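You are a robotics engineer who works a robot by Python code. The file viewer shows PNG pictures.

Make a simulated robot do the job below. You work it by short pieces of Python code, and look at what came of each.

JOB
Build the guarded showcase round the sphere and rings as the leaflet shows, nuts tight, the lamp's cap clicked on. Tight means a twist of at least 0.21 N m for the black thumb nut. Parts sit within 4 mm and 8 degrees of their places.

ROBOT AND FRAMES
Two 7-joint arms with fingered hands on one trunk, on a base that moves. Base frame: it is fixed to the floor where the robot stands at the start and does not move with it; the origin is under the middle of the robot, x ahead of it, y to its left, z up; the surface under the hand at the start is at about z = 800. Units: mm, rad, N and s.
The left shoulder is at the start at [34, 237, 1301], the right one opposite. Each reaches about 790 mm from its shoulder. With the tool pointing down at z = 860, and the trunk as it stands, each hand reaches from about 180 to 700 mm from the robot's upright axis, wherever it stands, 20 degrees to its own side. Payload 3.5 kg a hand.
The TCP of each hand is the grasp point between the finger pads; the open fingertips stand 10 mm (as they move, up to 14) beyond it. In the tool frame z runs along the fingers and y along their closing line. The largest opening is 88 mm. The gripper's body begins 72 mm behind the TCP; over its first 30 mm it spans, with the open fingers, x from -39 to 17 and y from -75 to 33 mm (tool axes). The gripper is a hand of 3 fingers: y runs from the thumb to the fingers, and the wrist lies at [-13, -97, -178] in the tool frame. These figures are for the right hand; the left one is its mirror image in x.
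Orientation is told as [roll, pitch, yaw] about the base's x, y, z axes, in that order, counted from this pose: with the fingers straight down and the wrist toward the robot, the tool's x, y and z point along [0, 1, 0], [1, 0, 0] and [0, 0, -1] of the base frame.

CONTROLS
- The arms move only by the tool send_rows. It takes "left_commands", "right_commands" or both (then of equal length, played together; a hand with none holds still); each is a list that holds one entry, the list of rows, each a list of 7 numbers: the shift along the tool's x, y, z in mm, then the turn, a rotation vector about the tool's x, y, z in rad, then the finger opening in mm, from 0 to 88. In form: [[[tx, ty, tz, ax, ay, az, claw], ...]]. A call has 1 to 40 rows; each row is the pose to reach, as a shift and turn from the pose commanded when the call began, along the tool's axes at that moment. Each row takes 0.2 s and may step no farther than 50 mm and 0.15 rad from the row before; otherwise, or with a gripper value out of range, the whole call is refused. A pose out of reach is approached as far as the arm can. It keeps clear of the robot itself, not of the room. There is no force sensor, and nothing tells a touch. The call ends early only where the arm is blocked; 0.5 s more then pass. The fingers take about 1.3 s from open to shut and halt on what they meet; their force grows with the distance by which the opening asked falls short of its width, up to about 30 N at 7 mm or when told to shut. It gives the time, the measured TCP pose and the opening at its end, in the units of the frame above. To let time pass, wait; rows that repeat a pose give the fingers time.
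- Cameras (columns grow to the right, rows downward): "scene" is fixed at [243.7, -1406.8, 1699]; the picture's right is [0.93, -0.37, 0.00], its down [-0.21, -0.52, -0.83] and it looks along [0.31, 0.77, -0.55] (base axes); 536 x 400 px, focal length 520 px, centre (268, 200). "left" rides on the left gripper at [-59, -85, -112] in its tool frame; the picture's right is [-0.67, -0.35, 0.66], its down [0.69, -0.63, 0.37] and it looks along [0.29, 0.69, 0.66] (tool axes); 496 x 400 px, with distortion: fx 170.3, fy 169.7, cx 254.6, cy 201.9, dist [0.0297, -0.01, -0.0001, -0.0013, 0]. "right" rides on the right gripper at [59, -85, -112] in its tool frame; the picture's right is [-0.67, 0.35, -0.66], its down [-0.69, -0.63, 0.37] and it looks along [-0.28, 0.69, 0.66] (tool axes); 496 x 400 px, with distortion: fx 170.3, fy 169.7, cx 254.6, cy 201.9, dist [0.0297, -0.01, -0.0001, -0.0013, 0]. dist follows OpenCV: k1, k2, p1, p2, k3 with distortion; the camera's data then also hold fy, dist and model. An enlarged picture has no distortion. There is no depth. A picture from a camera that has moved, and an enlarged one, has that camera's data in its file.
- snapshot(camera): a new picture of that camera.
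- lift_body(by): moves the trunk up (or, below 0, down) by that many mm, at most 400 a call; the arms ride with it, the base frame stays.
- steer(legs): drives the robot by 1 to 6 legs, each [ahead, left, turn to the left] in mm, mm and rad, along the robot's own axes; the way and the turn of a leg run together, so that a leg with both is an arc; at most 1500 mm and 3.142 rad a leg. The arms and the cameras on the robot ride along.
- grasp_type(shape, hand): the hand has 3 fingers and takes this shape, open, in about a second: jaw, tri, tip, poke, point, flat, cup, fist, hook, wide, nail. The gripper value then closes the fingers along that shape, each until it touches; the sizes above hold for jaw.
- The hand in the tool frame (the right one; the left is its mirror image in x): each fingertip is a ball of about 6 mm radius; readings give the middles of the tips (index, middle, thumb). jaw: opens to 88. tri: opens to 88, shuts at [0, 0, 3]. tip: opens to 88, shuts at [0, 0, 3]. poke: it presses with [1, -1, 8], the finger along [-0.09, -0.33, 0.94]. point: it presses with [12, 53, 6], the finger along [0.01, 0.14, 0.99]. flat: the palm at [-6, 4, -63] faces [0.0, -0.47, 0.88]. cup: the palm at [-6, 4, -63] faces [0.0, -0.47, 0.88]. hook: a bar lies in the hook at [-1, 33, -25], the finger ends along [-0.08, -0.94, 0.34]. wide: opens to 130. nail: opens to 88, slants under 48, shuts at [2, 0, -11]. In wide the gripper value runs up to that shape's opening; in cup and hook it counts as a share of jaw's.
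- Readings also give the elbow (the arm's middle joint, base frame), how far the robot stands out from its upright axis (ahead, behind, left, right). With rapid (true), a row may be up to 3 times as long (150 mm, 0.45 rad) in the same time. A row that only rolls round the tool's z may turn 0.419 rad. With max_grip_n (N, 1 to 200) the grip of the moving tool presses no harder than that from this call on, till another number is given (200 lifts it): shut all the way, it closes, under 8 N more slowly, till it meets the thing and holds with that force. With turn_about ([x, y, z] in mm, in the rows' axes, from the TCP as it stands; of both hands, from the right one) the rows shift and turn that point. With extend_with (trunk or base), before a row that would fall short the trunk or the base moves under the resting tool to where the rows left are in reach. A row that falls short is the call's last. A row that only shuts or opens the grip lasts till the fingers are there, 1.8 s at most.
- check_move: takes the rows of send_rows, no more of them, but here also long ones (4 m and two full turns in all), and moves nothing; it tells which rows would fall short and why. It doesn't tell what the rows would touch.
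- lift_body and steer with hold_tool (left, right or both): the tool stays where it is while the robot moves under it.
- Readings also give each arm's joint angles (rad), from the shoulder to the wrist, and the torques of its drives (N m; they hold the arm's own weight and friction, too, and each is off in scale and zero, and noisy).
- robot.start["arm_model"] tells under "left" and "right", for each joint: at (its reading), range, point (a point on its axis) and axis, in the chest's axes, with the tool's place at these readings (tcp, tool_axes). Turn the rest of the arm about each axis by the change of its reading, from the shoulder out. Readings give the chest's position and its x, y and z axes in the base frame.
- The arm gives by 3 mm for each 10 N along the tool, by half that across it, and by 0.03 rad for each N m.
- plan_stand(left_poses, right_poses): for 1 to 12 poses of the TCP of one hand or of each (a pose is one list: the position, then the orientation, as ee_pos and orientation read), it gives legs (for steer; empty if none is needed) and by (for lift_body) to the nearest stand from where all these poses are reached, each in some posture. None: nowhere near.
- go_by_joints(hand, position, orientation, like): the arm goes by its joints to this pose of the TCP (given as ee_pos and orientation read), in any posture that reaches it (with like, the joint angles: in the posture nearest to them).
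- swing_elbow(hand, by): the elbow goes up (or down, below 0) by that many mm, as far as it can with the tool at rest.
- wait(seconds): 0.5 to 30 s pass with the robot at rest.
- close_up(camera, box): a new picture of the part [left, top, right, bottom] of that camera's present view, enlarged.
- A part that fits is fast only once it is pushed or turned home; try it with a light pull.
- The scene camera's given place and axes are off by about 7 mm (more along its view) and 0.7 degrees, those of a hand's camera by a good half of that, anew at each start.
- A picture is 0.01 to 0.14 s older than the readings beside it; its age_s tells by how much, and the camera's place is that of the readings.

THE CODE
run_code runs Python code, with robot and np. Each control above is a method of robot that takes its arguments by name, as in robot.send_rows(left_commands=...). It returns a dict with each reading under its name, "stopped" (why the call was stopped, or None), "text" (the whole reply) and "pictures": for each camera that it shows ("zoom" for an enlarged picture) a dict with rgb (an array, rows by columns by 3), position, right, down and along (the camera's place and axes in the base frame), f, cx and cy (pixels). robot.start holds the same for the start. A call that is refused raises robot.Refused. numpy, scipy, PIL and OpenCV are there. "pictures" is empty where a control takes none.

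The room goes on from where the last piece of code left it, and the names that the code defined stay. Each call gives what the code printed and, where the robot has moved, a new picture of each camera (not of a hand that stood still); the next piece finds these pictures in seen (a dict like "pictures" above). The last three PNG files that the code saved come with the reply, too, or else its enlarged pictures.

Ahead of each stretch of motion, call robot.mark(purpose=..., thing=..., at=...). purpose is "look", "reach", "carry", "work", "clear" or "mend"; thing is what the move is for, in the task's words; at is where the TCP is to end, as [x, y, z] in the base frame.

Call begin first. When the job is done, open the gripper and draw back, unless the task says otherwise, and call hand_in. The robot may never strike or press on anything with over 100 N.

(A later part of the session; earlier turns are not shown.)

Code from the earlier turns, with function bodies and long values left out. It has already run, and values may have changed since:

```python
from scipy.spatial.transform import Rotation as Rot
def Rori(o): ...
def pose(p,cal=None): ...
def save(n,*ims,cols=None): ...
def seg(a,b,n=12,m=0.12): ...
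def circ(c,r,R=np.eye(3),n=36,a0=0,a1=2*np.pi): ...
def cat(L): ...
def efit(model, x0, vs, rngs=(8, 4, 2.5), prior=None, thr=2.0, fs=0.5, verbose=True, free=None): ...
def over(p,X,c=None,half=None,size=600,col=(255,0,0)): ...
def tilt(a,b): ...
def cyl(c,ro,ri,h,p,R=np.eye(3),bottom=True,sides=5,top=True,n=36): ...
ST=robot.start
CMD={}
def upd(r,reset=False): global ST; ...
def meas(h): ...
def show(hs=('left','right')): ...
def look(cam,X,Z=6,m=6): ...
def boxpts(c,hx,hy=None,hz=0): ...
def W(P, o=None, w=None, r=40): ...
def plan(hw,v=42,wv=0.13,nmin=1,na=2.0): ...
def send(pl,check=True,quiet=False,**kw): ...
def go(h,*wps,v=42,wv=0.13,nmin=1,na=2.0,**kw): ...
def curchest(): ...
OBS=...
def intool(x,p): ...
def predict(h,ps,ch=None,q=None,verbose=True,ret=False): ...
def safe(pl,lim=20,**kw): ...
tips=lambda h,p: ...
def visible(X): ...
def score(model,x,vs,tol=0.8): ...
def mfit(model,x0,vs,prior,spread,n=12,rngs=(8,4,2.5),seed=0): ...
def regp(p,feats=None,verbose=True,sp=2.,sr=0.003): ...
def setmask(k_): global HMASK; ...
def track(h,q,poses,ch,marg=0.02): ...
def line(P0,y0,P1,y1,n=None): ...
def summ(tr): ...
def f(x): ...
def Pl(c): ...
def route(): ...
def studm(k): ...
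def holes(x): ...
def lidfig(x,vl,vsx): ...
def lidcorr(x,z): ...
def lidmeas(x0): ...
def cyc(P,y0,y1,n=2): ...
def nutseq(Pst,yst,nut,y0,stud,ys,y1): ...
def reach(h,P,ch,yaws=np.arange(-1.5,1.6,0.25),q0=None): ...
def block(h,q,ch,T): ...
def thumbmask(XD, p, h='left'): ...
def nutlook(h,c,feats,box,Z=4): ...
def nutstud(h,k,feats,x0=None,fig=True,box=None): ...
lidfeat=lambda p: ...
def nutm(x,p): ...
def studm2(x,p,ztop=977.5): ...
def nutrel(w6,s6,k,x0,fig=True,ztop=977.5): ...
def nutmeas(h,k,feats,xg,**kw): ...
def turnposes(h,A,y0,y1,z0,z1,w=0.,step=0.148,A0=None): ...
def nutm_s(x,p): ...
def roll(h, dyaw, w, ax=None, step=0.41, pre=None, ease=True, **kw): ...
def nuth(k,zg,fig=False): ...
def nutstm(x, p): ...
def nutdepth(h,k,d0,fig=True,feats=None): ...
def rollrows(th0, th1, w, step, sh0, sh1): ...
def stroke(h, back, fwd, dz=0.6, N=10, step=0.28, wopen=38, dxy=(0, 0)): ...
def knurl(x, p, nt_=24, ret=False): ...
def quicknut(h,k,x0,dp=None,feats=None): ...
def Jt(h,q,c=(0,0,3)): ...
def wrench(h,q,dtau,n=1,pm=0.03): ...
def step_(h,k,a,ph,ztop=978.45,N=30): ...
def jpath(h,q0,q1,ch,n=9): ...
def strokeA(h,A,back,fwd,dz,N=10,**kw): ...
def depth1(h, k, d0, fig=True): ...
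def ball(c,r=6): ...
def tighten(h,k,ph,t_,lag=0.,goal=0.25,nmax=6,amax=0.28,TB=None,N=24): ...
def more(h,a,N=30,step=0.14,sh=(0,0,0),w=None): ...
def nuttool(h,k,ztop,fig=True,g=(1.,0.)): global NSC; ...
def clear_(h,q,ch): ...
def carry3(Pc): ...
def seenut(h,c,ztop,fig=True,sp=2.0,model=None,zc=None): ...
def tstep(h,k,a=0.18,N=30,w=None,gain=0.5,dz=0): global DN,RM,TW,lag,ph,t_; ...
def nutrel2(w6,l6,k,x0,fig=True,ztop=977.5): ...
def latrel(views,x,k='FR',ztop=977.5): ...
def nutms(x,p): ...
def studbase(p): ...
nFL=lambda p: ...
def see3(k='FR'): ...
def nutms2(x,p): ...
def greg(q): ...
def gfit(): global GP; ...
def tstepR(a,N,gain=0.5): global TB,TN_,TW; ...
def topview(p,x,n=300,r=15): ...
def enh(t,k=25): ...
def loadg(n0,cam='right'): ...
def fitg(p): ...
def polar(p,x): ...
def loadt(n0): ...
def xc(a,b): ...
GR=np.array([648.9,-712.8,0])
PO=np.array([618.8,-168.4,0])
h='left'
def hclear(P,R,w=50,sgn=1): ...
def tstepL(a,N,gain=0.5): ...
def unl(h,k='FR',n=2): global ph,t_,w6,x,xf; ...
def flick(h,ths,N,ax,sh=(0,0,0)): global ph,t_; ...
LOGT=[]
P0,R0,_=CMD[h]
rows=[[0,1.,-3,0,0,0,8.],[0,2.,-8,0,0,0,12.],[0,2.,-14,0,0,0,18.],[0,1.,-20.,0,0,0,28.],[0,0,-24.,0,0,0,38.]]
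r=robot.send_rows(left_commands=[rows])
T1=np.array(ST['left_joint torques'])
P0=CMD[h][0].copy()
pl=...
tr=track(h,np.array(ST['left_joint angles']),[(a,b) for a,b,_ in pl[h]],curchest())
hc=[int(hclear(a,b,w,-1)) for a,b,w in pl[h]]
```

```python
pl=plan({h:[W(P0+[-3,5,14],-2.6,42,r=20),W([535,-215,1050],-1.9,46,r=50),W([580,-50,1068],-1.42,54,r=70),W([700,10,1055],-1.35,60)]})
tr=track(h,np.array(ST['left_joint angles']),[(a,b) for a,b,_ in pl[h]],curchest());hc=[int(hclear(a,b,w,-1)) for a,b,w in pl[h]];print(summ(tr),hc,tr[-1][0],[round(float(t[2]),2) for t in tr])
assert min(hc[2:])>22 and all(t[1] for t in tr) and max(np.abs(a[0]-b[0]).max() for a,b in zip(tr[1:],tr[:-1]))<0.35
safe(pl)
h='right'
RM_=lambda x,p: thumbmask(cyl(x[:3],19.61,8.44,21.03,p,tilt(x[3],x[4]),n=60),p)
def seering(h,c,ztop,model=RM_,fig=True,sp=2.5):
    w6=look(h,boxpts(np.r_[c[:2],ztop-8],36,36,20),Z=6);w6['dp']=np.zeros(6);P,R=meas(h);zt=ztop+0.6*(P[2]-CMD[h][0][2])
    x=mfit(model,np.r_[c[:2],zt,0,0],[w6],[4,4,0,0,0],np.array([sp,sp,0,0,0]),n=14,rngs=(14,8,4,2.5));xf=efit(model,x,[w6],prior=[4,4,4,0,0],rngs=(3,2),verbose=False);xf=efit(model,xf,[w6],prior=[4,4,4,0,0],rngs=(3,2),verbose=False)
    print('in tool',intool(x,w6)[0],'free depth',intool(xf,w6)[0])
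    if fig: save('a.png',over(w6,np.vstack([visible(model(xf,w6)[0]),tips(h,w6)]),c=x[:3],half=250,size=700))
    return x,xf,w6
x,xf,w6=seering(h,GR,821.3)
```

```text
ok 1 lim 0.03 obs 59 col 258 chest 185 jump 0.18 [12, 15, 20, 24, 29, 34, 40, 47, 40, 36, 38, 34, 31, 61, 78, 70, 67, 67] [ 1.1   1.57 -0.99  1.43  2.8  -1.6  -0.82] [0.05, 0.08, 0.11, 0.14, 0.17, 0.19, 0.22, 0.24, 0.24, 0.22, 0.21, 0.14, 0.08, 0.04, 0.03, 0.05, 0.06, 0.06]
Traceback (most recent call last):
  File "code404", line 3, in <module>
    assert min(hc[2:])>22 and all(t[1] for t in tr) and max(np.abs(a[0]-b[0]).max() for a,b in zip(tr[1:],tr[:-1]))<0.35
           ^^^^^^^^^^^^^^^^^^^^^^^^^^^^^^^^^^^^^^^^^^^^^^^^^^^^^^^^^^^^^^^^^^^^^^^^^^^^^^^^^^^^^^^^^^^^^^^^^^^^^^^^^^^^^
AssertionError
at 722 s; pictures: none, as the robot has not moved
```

```python
safe(pl)
h='right'
RM_=lambda x,p: thumbmask(cyl(x[:3],19.61,8.44,21.03,p,tilt(x[3],x[4]),n=60),p)
def seering(h,c,ztop,model=RM_,fig=True,sp=2.5):
    w6=look(h,boxpts(np.r_[c[:2],ztop-8],36,36,20),Z=6);w6['dp']=np.zeros(6);P,R=meas(h);zt=ztop+0.6*(P[2]-CMD[h][0][2])
    x=mfit(model,np.r_[c[:2],zt,0,0],[w6],[4,4,0,0,0],np.array([sp,sp,0,0,0]),n=14,rngs=(14,8,4,2.5));xf=efit(model,x,[w6],prior=[4,4,4,0,0],rngs=(3,2),verbose=False);xf=efit(model,xf,[w6],prior=[4,4,4,0,0],rngs=(3,2),verbose=False)
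    print('in tool',intool(x,w6)[0],'free depth',intool(xf,w6)[0])
    if fig: save('a.png',over(w6,np.vstack([visible(model(xf,w6)[0]),tips(h,w6)]),c=x[:3],half=250,size=700))
    return x,xf,w6
x,xf,w6=seering(h,GR,821.3);show((h,))
```

```text
left end elbow [ 404.04  116.46 1235.47] q [ 1.1   1.57 -0.99  1.43  2.8  -1.6  -0.82] bad [] column 258 
   near: {'pole': (59, 0, 'cam')}
18 rows
t 726.3 stopped None base [238.7, -402.0, 0.011] chest [241.7, -400.3, 1190.9]
left [699.5, 9.6, 1055.6] [0.002, 0.0, -1.351] w 61.6 | meas-cmd [-0.5 -0.4  0.6] [ 0.44 -1.95 -1.  ] 
   elbow [402.7, 118.1, 1238.9] q [1.119, 1.593, -1.018, 1.454, 2.81, -1.587, -0.831] 
   tau [12.16, 7.66, 7.48, -0.77, 0.12, 0.33, 0.11] tips [[-5.1, 35.5, 2.8], [9.0, 36.0, 3.4], [-0.4, -36.0, 3.0]]
fit [ 649.2589 -713.4451  822.8       0.        0.    ] inl [(81, 140)] in1px 0.85 med 0.39
scores [74, 71, 71, 70, 70, 69, 69, 69, 69, 68, 67, 67, 61, 5]
in tool [-2.69  3.94 27.7 ] free depth [-3.14  4.63 28.75]
t 726.3 stopped None base [238.7, -402.0, 0.011] chest [241.7, -400.3, 1190.9]
right [644.5, -713.9, 850.5] [-0.001, 0.0, 0.699] w 56.4 | meas-cmd [-4.4 -1.1  2.5] [-0.77 -0.64 -1.  ] 
   elbow [374.8, -929.4, 1175.2] q [0.593, 1.524, -1.038, 2.025, 1.372, -0.487, 0.182] 
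   tau [7.59, 9.1, 4.92, 0.96, 0.08, 0.16, -0.03] tips [[4.4, 33.5, 3.3], [-8.6, 34.2, 3.2], [-0.4, -34.6, 2.5]]
at 726 s; pictures: scene, left, a.png
```

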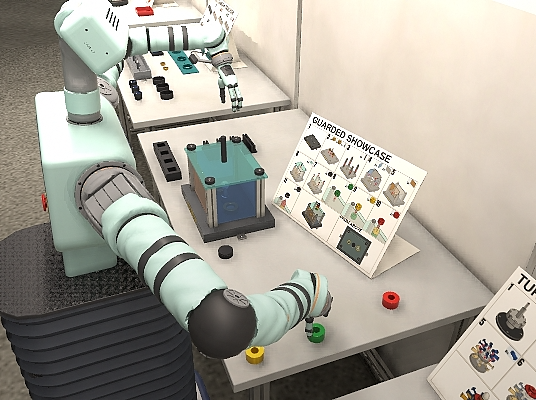

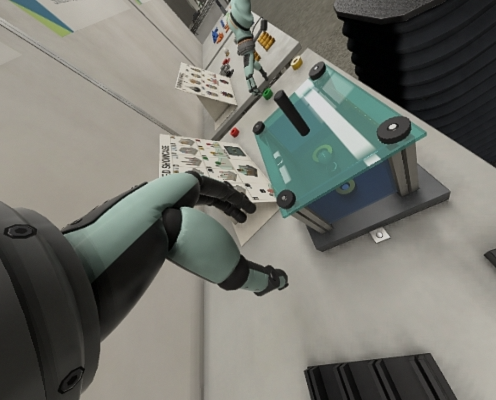

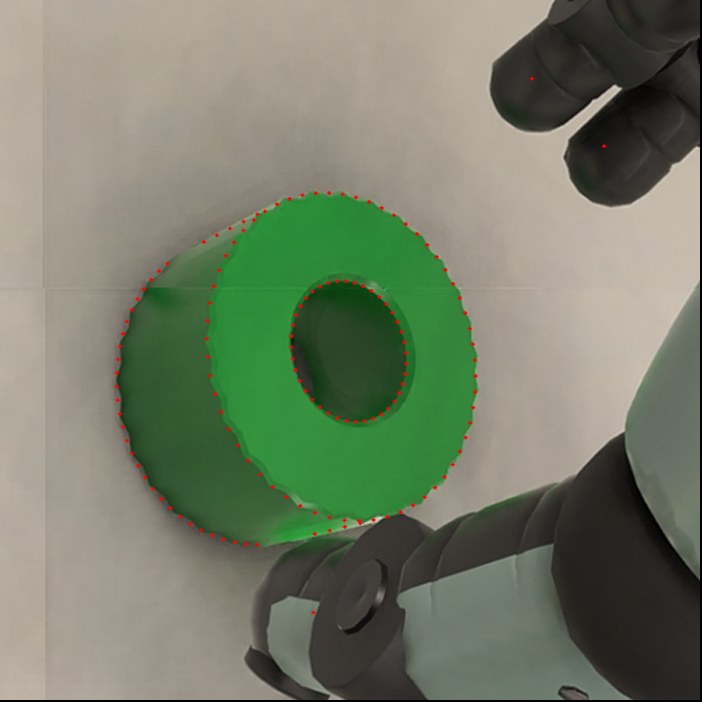

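```python
robot.mark(purpose='reach',thing='green ring',at=[649,-713,816])
def descend(h,t,goal,w,v=16):
    P0,R0,_=CMD[h];d=np.array(t)-goal;Pn=P0+R0@d
    return go(h,W(P0+R0@(d*[1,1,0.35]),None,w,r=8),W(Pn,None,w),v=v)
t=(intool(x,w6)[0]+intool(xf,w6)[0])/2;descend(h,t,[-1.,0,-4.8],52)
x,xf,w6=seering(h,x,821.3);print(CMD[h][0])
```

```text
4 rows
t 727.5 stopped None base [238.7, -402.0, 0.011] chest [242.1, -400.3, 1190.9]
right [651.8, -712.8, 816.0] [0.002, -0.001, 0.7] w 53.1 | meas-cmd [-1.61 -1.3   1.03] [2.17 0.52 0.  ] 
   elbow [384.2, -921.9, 1147.2] q [0.571, 1.435, -1.061, 1.932, 1.33, -0.459, 0.143] 
   tau [7.65, 10.03, 5.11, 1.41, -0.01, 0.22, 0.01] tips [[3.9, 31.7, 2.8], [-9.4, 31.7, 2.9], [0.0, -33.6, 2.4]]
fit [ 649.1532 -713.9693  821.9162    0.        0.    ] inl [(95, 140)] in1px 0.73 med 0.34
scores [72, 71, 71, 71, 69, 69, 68, 67, 65, 26, 21, 21, 10, 7]
in tool [ 0.82 -2.77 -5.92] free depth [ 0.75 -2.66 -5.76]
[ 653.41 -711.5   814.97]
at 727 s; pictures: scene, right, a.png
```

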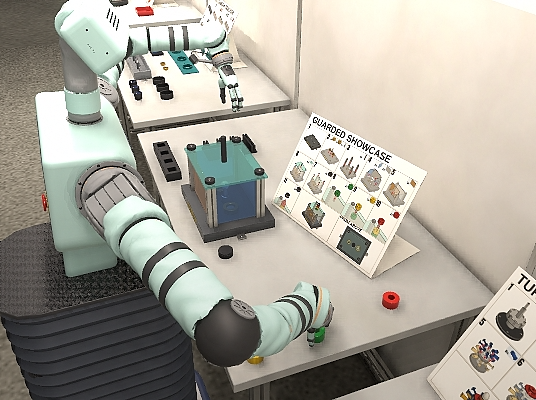

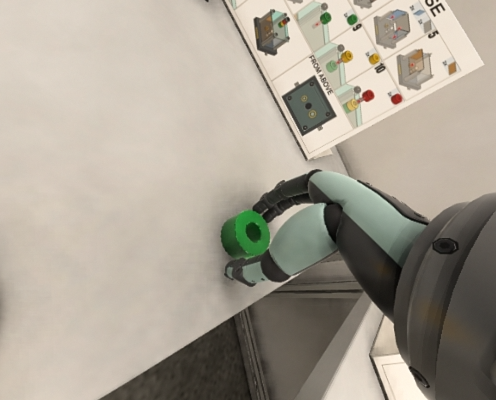

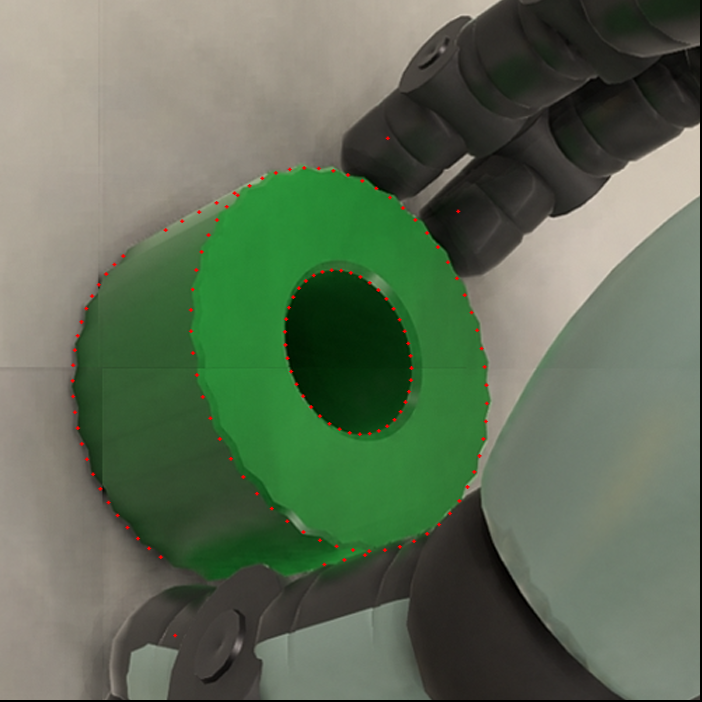

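```python
def grip(h,sh,N,w0):
    P0,R0,_=CMD[h];sh=np.array(sh,float);rows=([[*map(float,sh),0,0,0,float(w0)]] if np.abs(sh).max()>0 else [])+[[*map(float,sh),0,0,0,0.]]
    r=robot.send_rows(**{h+'_commands':[rows]},max_grip_n=N);upd(r);CMD[h]=[P0+R0@sh,R0,0.];show((h,))
grip(h,[1.5,-1.8,-1.3],8,47)
x,xf,w6=seering(h,x,821.3);TR=(intool(x,w6)[0]+intool(xf,w6)[0])/2
xt=efit(RM_,xf,[w6],prior=[4,4,4,.05,.05],rngs=(3,2),verbose=False);print(intool(xt,w6))
```

```text
t 728.9 stopped None base [238.7, -402.0, 0.011] chest [242.1, -400.3, 1190.9]
right [650.3, -710.4, 816.5] [0.002, -0.002, 0.698] w 33.3 | meas-cmd [-0.77  1.11  0.23] [ 2.82 -0.24 -2.  ] 
   elbow [378.6, -927.2, 1148.2] q [0.565, 1.438, -1.054, 1.944, 1.312, -0.464, 0.164] 
   tau [7.28, 9.4, 5.2, 1.41, 0.0, 0.27, -0.01] tips [[5.1, 20.9, 3.4], [-8.8, 20.0, 2.7], [-0.1, -25.4, 2.2]]
fit [ 649.6256 -712.7745  821.4362    0.        0.    ] inl [(77, 140)] in1px 0.91 med 0.37
scores [73, 72, 71, 71, 71, 70, 70, 70, 70, 67, 8, 7, 7, 1]
in tool [-1.38 -2.03 -4.94] free depth [-1.32 -2.11 -5.1 ]
(array([-1.2 , -2.27, -5.27]), array([ 0.01,  0.01, -1.  ]))
at 729 s; pictures: scene, right, a.png
```

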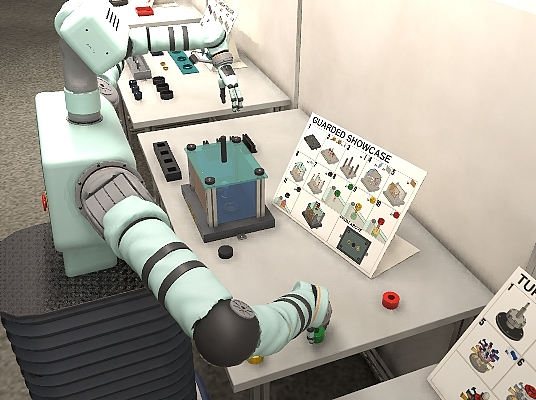

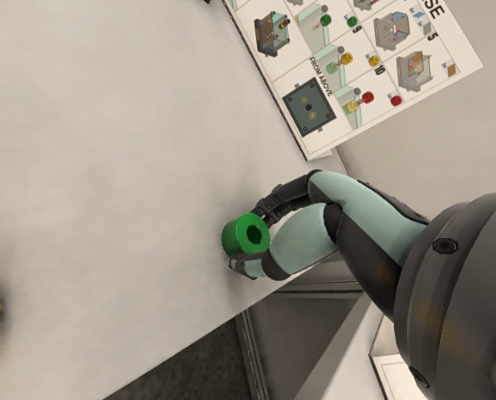

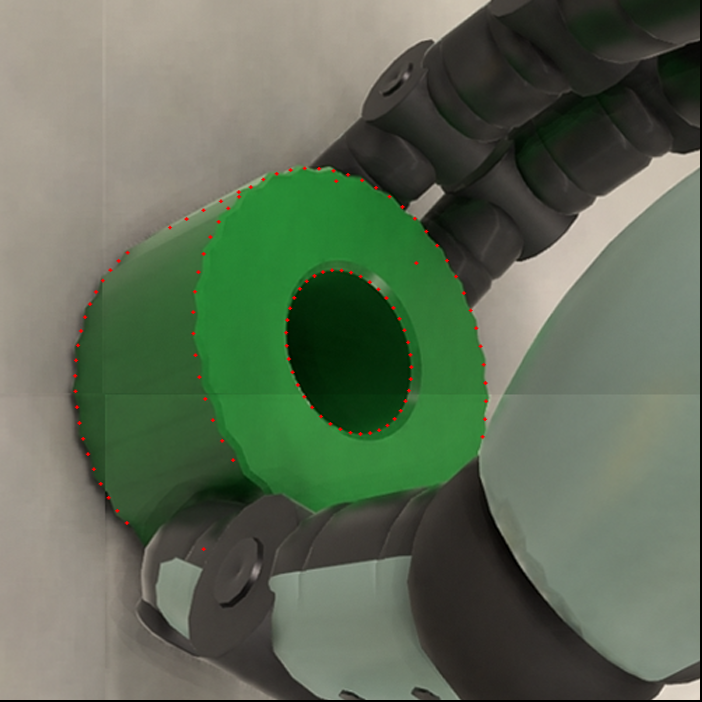

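```python
OBS.pop('green',None);ch=curchest();q0=np.array(ST['right_joint angles']);P0=CMD[h][0].copy()
for yp in(0.4,0.7,1.1):
    R1=Rori([0,0,yp]);PF=np.r_[PO[:2],1073.]-R1@TR
    wps=[W(P0+[0,0,55],None,0,r=35),W([650,-480,1010],(0.7+yp)/2,r=120),W(PF+[0,-45,14],yp,r=25),W(PF,yp)]
    pl=plan({h:wps},v=40);ps=[(a,b) for a,b,_ in pl[h]];tr=track(h,q0,ps,ch);print(yp,len(ps),summ(tr),tr[-1][0],tr[-1][6].round(),[int(hclear(a+[0,0,-8],b,40)) for a,b in ps],'block',block(h,tr[-1][0],ch,np.r_[PO[:2],1050]).round())
    t2=track(h,tr[-1][0],line(PF,yp,PF-[0,0,86],yp),ch);print('    down',summ(t2),t2[-1][0],clear_(h,t2[-1][0],ch),block(h,t2[-1][0],ch,np.r_[PO[:2],980]).round())
```

```text
0.4 18 ok 1 lim 0.18 obs 100 col 227 chest 145 jump 0.22 [ 1.81  0.   -1.18  1.44  1.55 -1.85  1.98] [ 574. -500. 1224.] [13, 47, 73, 93, 113, 133, 152, 169, 152, 120, 89, 65, 56, 64, 49, 24, 10, 5] block -32.0
    down ok 1 lim 0.36 obs 21 col 202 chest 147 jump 0.07 [ 1.65 -0.04 -1.31  1.43  1.35 -1.73  1.98] {'pole': (-11, 21)} -38.0
0.7 18 ok 1 lim 0.20 obs 100 col 228 chest 141 jump 0.18 [ 1.75  0.07 -1.15  1.5   1.49 -1.64  1.6 ] [ 584. -522. 1215.] [13, 47, 73, 93, 113, 133, 152, 169, 150, 118, 87, 64, 58, 62, 41, 17, 11, 5] block -21.0
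    down ok 1 lim 0.43 obs 21 col 198 chest 154 jump 0.07 [ 1.6   0.03 -1.28  1.49  1.28 -1.52  1.6 ] {'pole': (-11, 21)} -29.0
1.1 18 ok 1 lim 0.24 obs 101 col 225 chest 153 jump 0.13 [ 1.7   0.13 -1.13  1.49  1.56 -1.39  1.04] [ 591. -543. 1207.] [13, 47, 73, 93, 113, 133, 152, 169, 148, 116, 87, 68, 59, 63, 38, 16, 11, 5] block -8.0
    down ok 1 lim 0.49 obs 22 col 193 chest 154 jump 0.07 [ 1.54  0.09 -1.24  1.48  1.36 -1.27  1.01] {'pole': (-11, 21)} -15.0
at 729 s; pictures: none, as the robot has not moved
```

```python
robot.mark(purpose='carry',thing='green ring',at=[620,-167,983])
yp=0.7;R1=Rori([0,0,yp]);PF=np.r_[PO[:2],1073.]-R1@TR
pl=plan({h:[W(P0+[0,0,55],None,0,r=35),W([650,-480,1010],yp,r=120),W(PF+[0,-45,18],yp,r=25),W(PF,yp)]},v=40)
safe(pl,lim=15,max_grip_n=8)
def seepole(c):
    setmask('open');lw=look('left',boxpts([618,-169,930],110,140,130),Z=4);regp(lw,['plate',lidfeat,'FL','BL',nFL]);l6=look('left',boxpts(c,45,45,60),Z=6);l6['dp']=lw['dp'].copy()
    w6=look('right',boxpts(c,36,36,60),Z=6);w6['dp']=np.zeros(6);s6=look('scene',boxpts(c,45,45,60));return l6,w6,s6
l6,w6,s6=seepole(np.r_[PO[:2],1040])
polem=lambda x,p,L=60,top=True: cyl(np.r_[x[:3]],7.9,0,L,p,top=top,bottom=False,sides=24)
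save('a.png',*[over(p,visible(polem(np.r_[PO[:2],1044],p)[0]),c=np.r_[PO[:2],1045],half=hf,size=640) for p,hf in((l6,190),(w6,330),(s6,110))])
```

```text
right end elbow [ 583.99 -522.31 1215.4 ] q [ 1.75  0.07 -1.15  1.5   1.49 -1.64  1.6 ] bad [] column 229 
   near: {}
18 rows
t 733.6 stopped None base [238.7, -402.0, 0.011] chest [243.2, -396.7, 1191.3]
right [619.2, -166.0, 1069.3] [0.007, 0.003, 0.698] w 31.5 | meas-cmd [-0.32  0.04  1.32] [ 3.43  6.8  -2.01] 
   elbow [583.6, -524.5, 1224.7] q [1.78, 0.094, -1.176, 1.522, 1.515, -1.618, 1.616] 
   tau [12.63, 4.86, 6.1, 0.09, -0.31, -0.06, 0.02] tips [[3.8, 20.9, 2.7], [-8.7, 19.2, 2.7], [0.4, -25.2, 1.8]]
Traceback (most recent call last):
  File "code134", line 17, in regp
    p['dp']=np.zeros(6);reg(p,None,rngs=rngs,verbose=False,models=ms,sp=sp,sr=sr);n=0
                        ~~~^^^^^^^^^^^^^^^^^^^^^^^^^^^^^^^^^^^^^^^^^^^^^^^^^^^^^^
  File "code23", line 9, in reg
    ob=[findedges(p,*m(p),rng) for m in ms];Xs=[m(p)[0] for m in ms]
                     ~^^^
  File "code134", line 12, in <lambda>
    if f in POSTX: return lambda p: masked(postm(POSTX[f],p,v1=122),p)
                                           ~~~~~^^^^^^^^^^^^^^^^^^^
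  File "code86", line 8, in postm
    t=np.array([-d[1],d[0]]);e=d*ph+t*ph
                               ~^~~
ValueError: operands could not be broadcast together with shapes (2,) (3,)
at 734 s; pictures: scene, right, 4546_zoom.png, 4547_zoom.png, 4548_zoom.png
```

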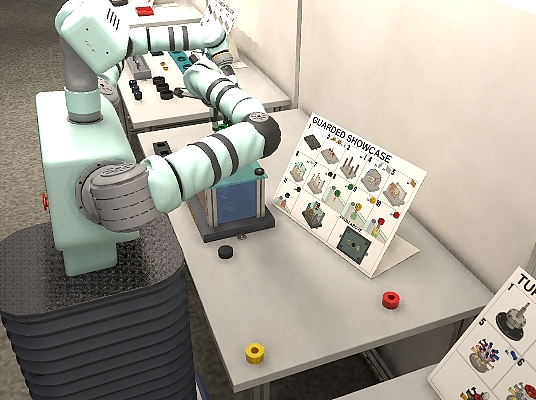

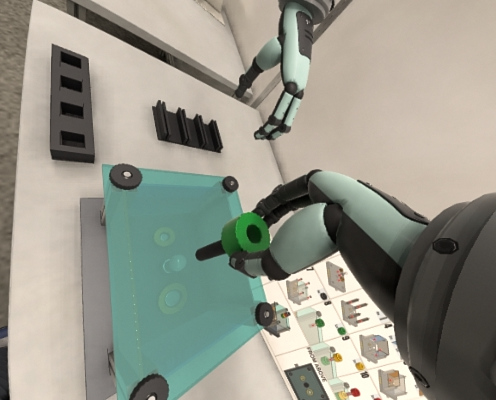

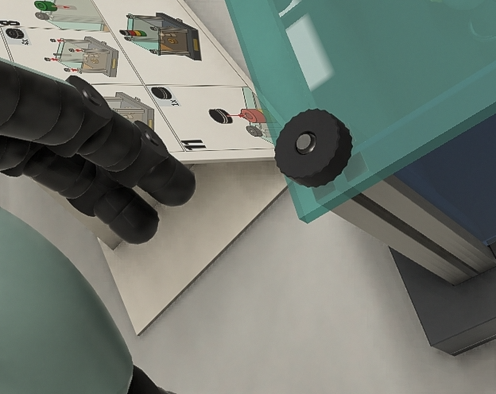

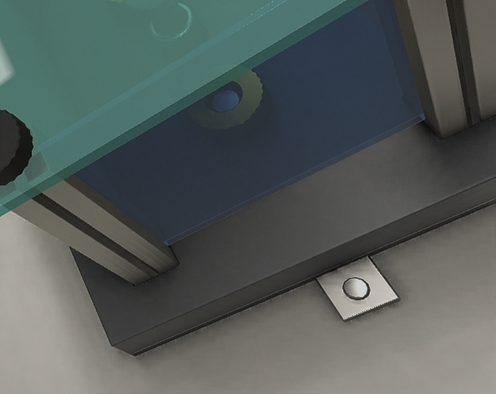

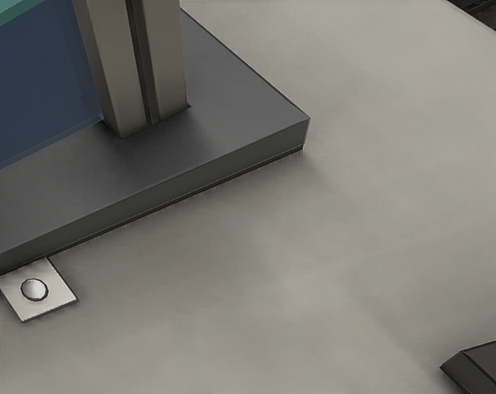

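```python
PH=11.85
l6,w6,s6=seepole(np.r_[PO[:2],1040])
polem=lambda x,p,L=60,top=True: cyl(np.r_[x[:3]],7.9,0,L,p,top=top,bottom=False,sides=24)
save('a.png',*[over(p,visible(polem(np.r_[PO[:2],1044],p)[0]),c=np.r_[PO[:2],1045],half=hf,size=640) for p,hf in((l6,190),(w6,330),(s6,110))])
```

```text
regp left [-2.34  0.15 -1.46 -1.05 -1.26  4.85] inliers 281
at 734 s; pictures: a.png
```

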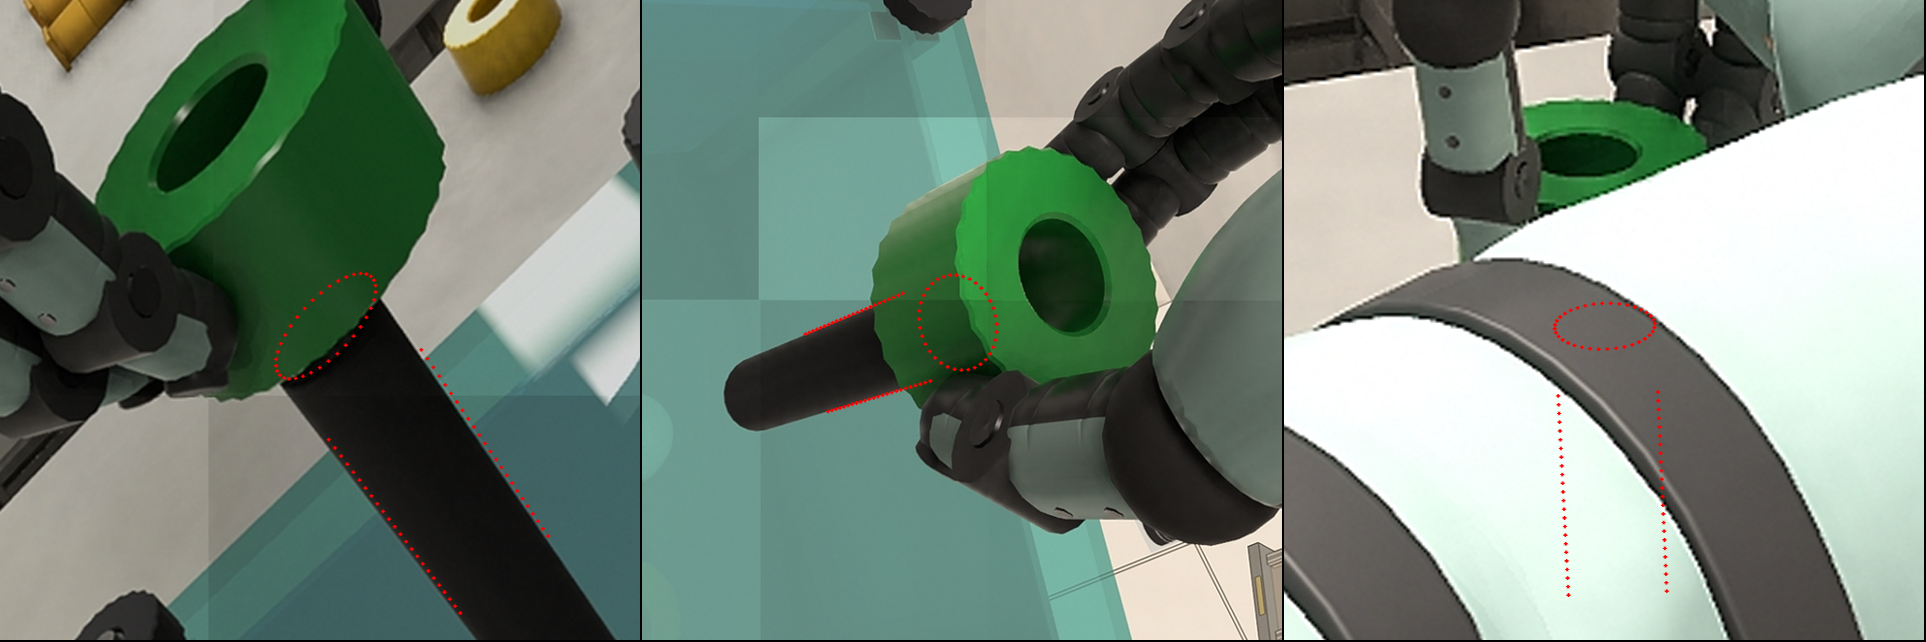

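```python
def ringpole(views,x0,model=RM_,H=21.03,z0=1030,z1=985,fig=True,ptop=1044.):
    A=[];b=[];bt=[];ims=[];zs=[]
    for p,hf in views:
        o,_=pose(p);d=(PO-o)[:2];d/=np.linalg.norm(d);n=np.array([-d[1],d[0]]);d3=np.r_[d,0];n3=np.r_[n,0]
        def pm(y,p_):
            R=Rot.from_rotvec(np.cross([0,0,1],n3)*y[1]).as_matrix();c=np.r_[PO[:2],ptop]+n3*y[0]-R[:,2]*(ptop-z0);o_,_=pose(p_);v=R.T@(o_-c);az=np.arctan2(v[1],v[0]);dd=np.arccos(y[2]/np.hypot(v[0],v[1]));L=[]
            for s_ in(-1,1): e=c+R@(y[2]*np.array([np.cos(az+s_*dd),np.sin(az+s_*dd),0]));L.append(seg(e,e-R[:,2]*(z0-z1),24,0.01))
            return cat(L)
        c=[]
        for s in(-2,-1,0,1,2):
            try: y=efit(pm,np.array([s,0,7.9]),[p],prior=[3,0.003,0.2],rngs=(8,4,2.5),verbose=False);c.append((score(pm,y,[p]),y))
            except Exception: pass
        sc,y=max(c,key=lambda r:r[0]);c=[]
        for s in(-3,0,3):
            for dz in(-2,0,2):
                try: xr=efit(model,np.r_[x0[:3]+n3*s+[0,0,dz],x0[3:]],[p],prior=[3,3,3,.03,.03],rngs=(14,8,4,2.5,2),verbose=False);c.append((score(model,xr,[p]),xr))
                except Exception: pass
        s2,xr=max(c,key=lambda r:r[0]);ax=tilt(xr[3],xr[4])[:,2];mo=xr[:3]-H*ax;e=(mo[:2]-PO[:2])@n-y[0]-y[1]*(mo[2]-ptop);lt=ax[:2]@n-y[1]
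        A.append(n);b.append(e);bt.append(lt);zs.append(xr);print(p['cam'],'n',n,'pole',y,sc,'| ring',xr[:3],(xr[3:]*1e3).round(),s2,'| off %.2f lean %.0f'%(e,lt*1e3))
        ims.append(over(p,np.vstack([visible(model(xr,p)[0]),pm(y,p)[0]]),c=xr[:3]-[0,0,20],half=hf,size=800))
    if fig: save('a.png',*ims)
    e=np.linalg.solve(A,b);lean=np.linalg.solve(A,bt);print('mouth offset',e,'lean (axis xy, mrad)',lean*1e3);return e,lean,zs
P,R=meas(h);e,lean,zs=ringpole([(w6,300),(l6,190)],np.r_[P+R@TR,0,0]);print(intool(zs[0],w6))
```

```text
right n [-0.06  1.  ] pole [-0.03  0.    7.81] 41 | ring [ 617.58 -167.05 1072.71] [ 4. 12.] 73 | off 1.54 lean -5
left n [ 1. -0.] pole [0.61 0.   7.93] 48 | ring [ 616.24 -165.36 1073.75] [-15.  20.] 81 | off -3.63 lean 17
mouth offset [-3.62  1.32] lean (axis xy, mrad) [16.65 -3.5 ]
(array([ 0.26, -1.92, -3.4 ]), array([-0.,  0., -1.]))
at 734 s; pictures: a.png
```

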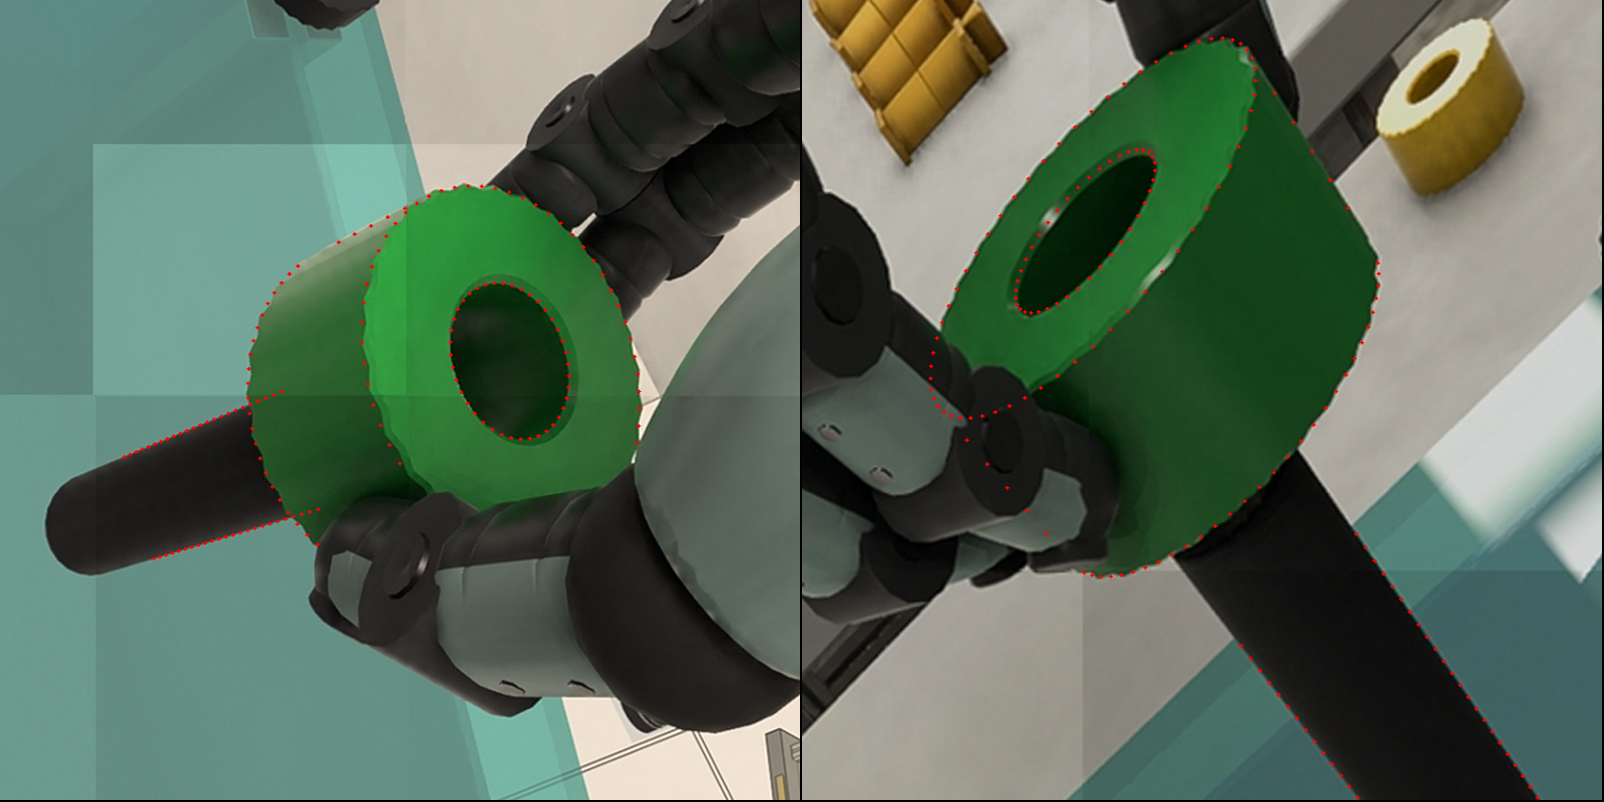

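```python
def align(e,lean,dz,H=21.03,gl=0.8,v=6,T=None,**kw):
    P0,R0,w=CMD[h];T=TR if T is None else T;m=P0+R0@(T+[0,0,H]);dR=Rot.from_rotvec([lean[1]*gl,-lean[0]*gl,0]).as_matrix()
    Pn=m+np.r_[-np.array(e),dz]+dR@(P0-m);return Pn,dR@R0
TR=np.array([0.,-2.,-4.])
Pn,Rn=align(e,lean,-6.3);go(h,W(Pn,Rn,0),v=6,nmin=2,max_grip_n=8)
l6,w6,s6=seepole(np.r_[PO[:2],1035]);P,R=meas(h);e,lean,zs=ringpole([(w6,300),(l6,190)],np.r_[P+R@TR,0,0],z0=1018,z1=980);print(intool(zs[0],w6))
```

```text
3 rows
t 734.5 stopped None base [238.7, -402.0, 0.011] chest [243.3, -396.8, 1191.3]
right [623.7, -168.3, 1062.2] [-0.012, -0.002, 0.699] w 31.5 | meas-cmd [ 0.79 -1.    0.5 ] [-5.09  4.06 -1.05] 
   elbow [583.9, -526.0, 1222.4] q [1.77, 0.094, -1.19, 1.518, 1.494, -1.613, 1.609] 
   tau [13.07, 3.94, 5.95, 0.31, -0.36, -0.12, 0.04] tips [[3.8, 20.9, 2.7], [-8.7, 19.2, 2.7], [0.4, -25.2, 1.8]]
regp left [-2.43 -0.02 -1.37 -0.59 -1.35  5.07] inliers 261
right n [-0.08  1.  ] pole [-0.84  0.    7.72] 48 | ring [ 623.42 -169.51 1066.73] [-6.  1.] 69 | off -0.75 lean 5
left n [ 1. -0.] pole [0.57 0.   7.92] 48 | ring [ 620.98 -167.5  1066.93] [-21.  14.] 88 | off 1.32 lean 10
mouth offset [ 1.31 -0.65] lean (axis xy, mrad) [9.94 5.38]
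(array([-0.8 , -0.98, -4.52]), array([-0.01,  0.01, -1.  ]))
at 734 s; pictures: scene, right, a.png
```

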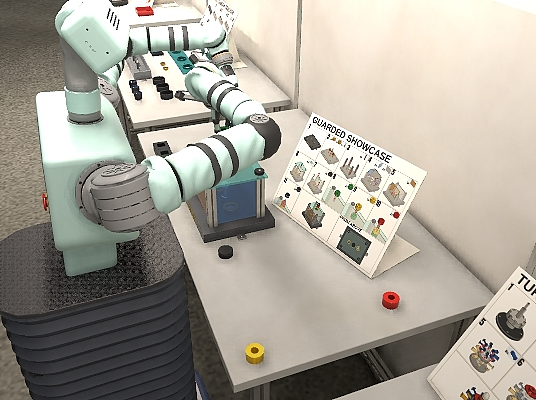

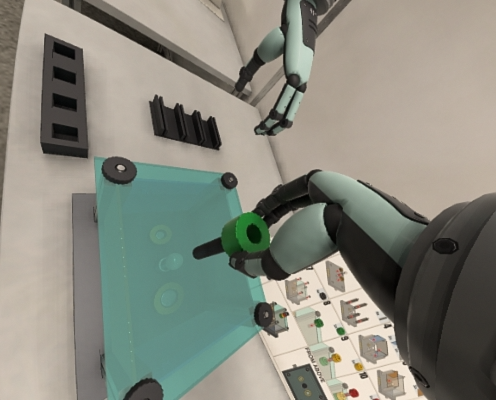

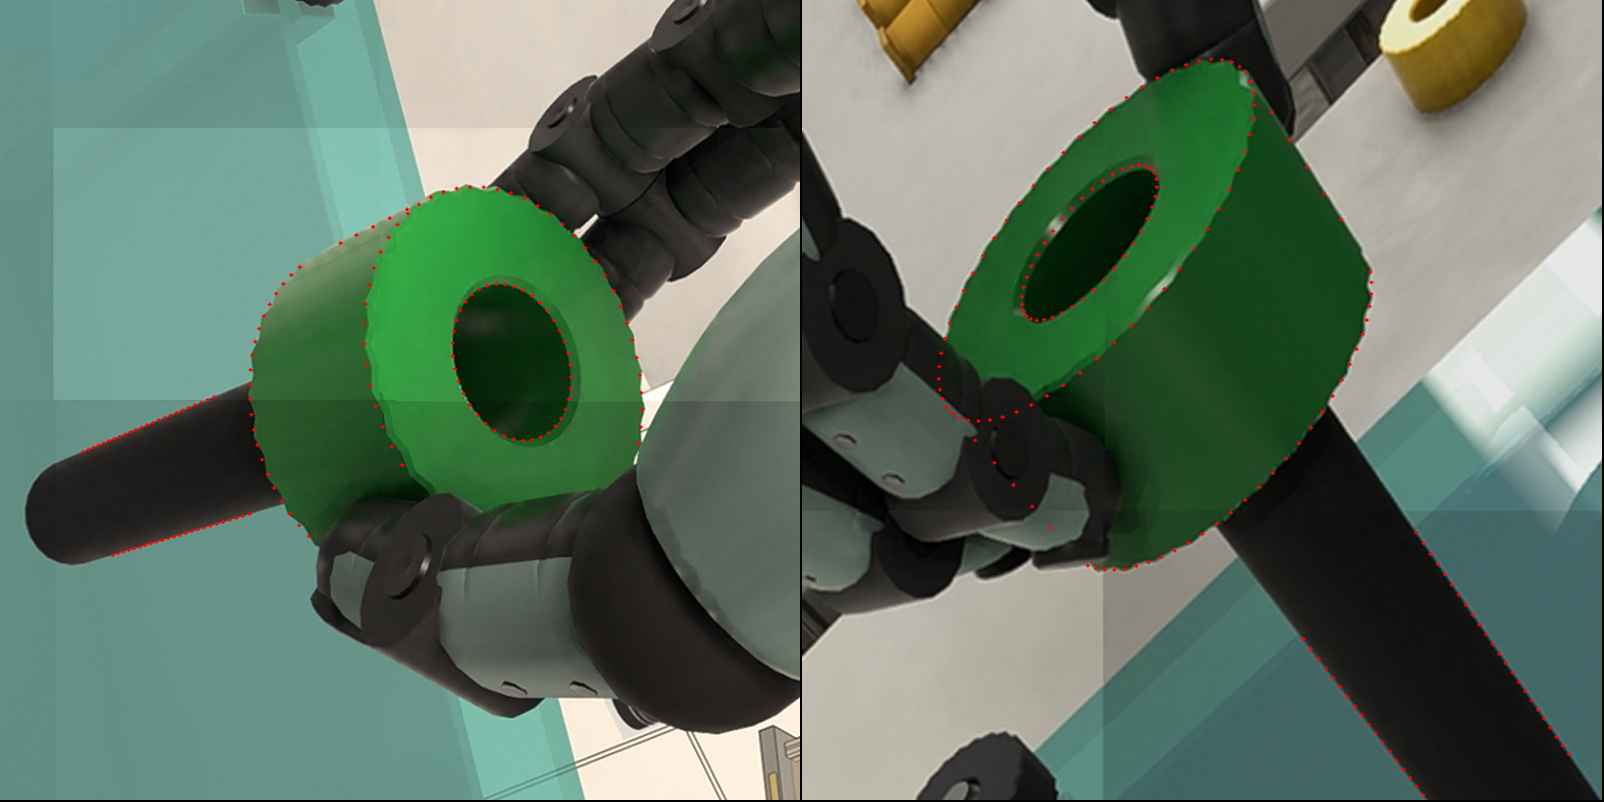

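```python
T0=np.array(ST['right_joint torques']);Pn,Rn=align(e*0.75,lean,-0.8,gl=0.5)
send({h:[(Pn,Rn,0.),(Pn-[0,0,3],Rn,0.),(Pn-[0,0,7.5],Rn,0.),(Pn-[0,0,13],Rn,0.)]},max_grip_n=8)
print(wrench(h,ST['right_joint angles'],np.array(ST['right_joint torques'])-T0)[0])
l6,w6,s6=seepole(np.r_[PO[:2],1025]);P,R=meas(h);e,lean,zs=ringpole([(w6,300),(l6,190)],np.r_[P+R@TR,0,0],z0=1003,z1=972);print(intool(zs[0],w6))
```

```text
4 rows
t 735.6 stopped None base [238.7, -402.0, 0.011] chest [242.8, -396.7, 1191.3]
right [622.6, -168.8, 1048.3] [-0.007, -0.008, 0.698] w 31.1 | meas-cmd [ 0.76 -1.94  0.39] [-0.08  7.66 -2.  ] 
   elbow [587.5, -527.9, 1210.6] q [1.744, 0.087, -1.211, 1.531, 1.452, -1.592, 1.621] 
   tau [12.11, 5.24, 6.06, 0.09, -0.44, -0.2, -0.03] tips [[3.0, 20.1, 2.5], [-8.7, 17.9, 3.3], [0.4, -25.2, 1.8]]
[-0.78  0.29  0.21  0.    0.   -0.05]
regp left [-0.24  0.05 -0.53 -0.52  3.82  3.99] inliers 292
right n [-0.07  1.  ] pole [ 0.59 -0.    7.85] 48 | ring [ 620.36 -167.99 1052.55] [10. -3.] 74 | off -0.10 lean -8
left n [ 1.   -0.01] pole [0.2  0.   7.92] 48 | ring [ 619.62 -167.01 1054.15] [-1. 15.] 77 | off 0.31 lean 14
mouth offset [ 0.31 -0.08] lean (axis xy, mrad) [13.48 -7.25]
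(array([ 2.03, -1.16, -4.27]), array([-0.01, -0.  , -1.  ]))
at 736 s; pictures: scene, right, a.png
```

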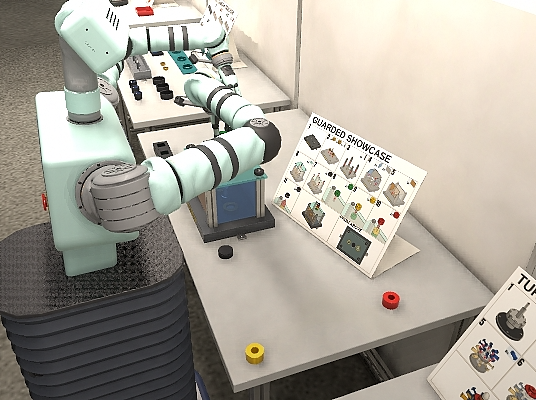

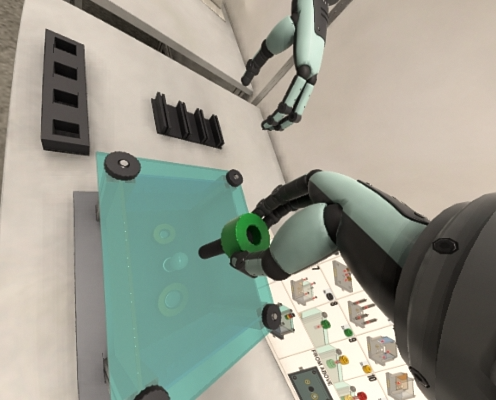

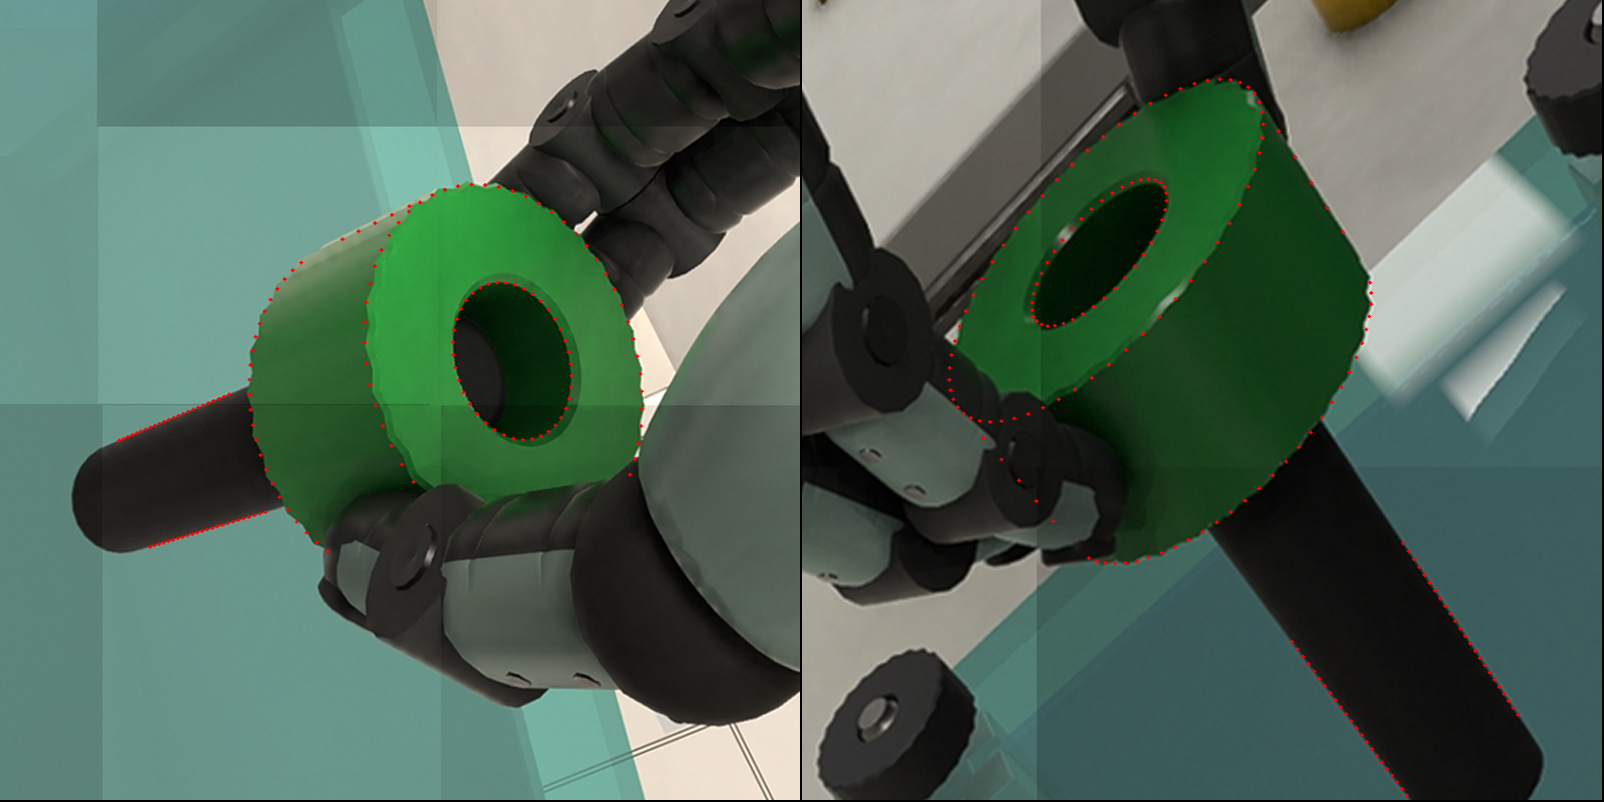

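```python
P0,R0,_=CMD[h];go(h,W(P0+R0@[1.0,0,0]-[0,0,62],None,0),v=16,max_grip_n=8)
print(wrench(h,ST['right_joint angles'],np.array(ST['right_joint torques'])-greg(ST['right_joint angles'])@GP)[0],wrench(h,ST['right_joint angles'],np.array(ST['right_joint torques'])-T0)[0])
l6,w6,s6=seepole(np.r_[PO[:2],1010]);P,R=meas(h)
xr=mfit(RM_,np.r_[PO[:2],991,0,0],[l6],[1,0.3,3,.02,.02],np.array([.5,0,2,0,0]),n=8,rngs=(14,8,4,2.5));print(xr)
xw=mfit(RM_,np.r_[P+R@TR,0,0],[w6],[4,4,3,.02,.02],np.array([1.5,1.5,1,0,0]),n=8,rngs=(14,8,4,2.5));print(intool(xw,w6))
save('a.png',over(l6,np.vstack([visible(RM_(xr,l6)[0]),circ(np.r_[PO[:2],1044],7.9,np.eye(3),20)[0]]),c=np.r_[PO[:2],1012],half=260,size=800),over(w6,visible(RM_(xw,w6)[0]),c=np.r_[PO[:2],1000],half=330,size=800))
```

```text
6 rows
t 737.1 stopped None base [238.7, -402.0, 0.011] chest [242.8, -397.8, 1191.3]
right [623.6, -167.6, 986.6] [-0.007, -0.006, 0.698] w 31.2 | meas-cmd [ 2.4  -1.5   0.71] [-1.37  9.19 -2.01] 
   elbow [583.2, -524.3, 1173.8] q [1.634, 0.047, -1.302, 1.508, 1.302, -1.508, 1.618] 
   tau [12.07, 4.62, 5.78, 0.05, -0.82, -0.19, 0.06] tips [[5.3, 18.8, 2.7], [-8.7, 17.9, 3.3], [-0.8, -24.7, 2.2]]
[-0.7   3.93  1.03 -0.    0.    0.04] [-0.05  3.21  1.42 -0.   -0.   -0.01]
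regp left [-0.66 -0.06 -0.4   0.22  2.89  4.03] inliers 265
fit [ 619.3332 -168.5628  991.594    -0.0034    0.0048] inl [(77, 140)] in1px 0.91 med 0.41
scores [70, 67, 67, 67, 65, 64, 63, 62]
[ 619.33 -168.56  991.59   -0.      0.  ]
fit [ 619.8162 -168.6116  991.2969   -0.0044   -0.0122] inl [(57, 140)] in1px 0.75 med 0.39
scores [45, 41, 40, 37, 36, 36, 20, 11]
(array([ 1.62, -3.52, -4.73]), array([ 0., -0., -1.]))
at 737 s; pictures: scene, right, a.png
```

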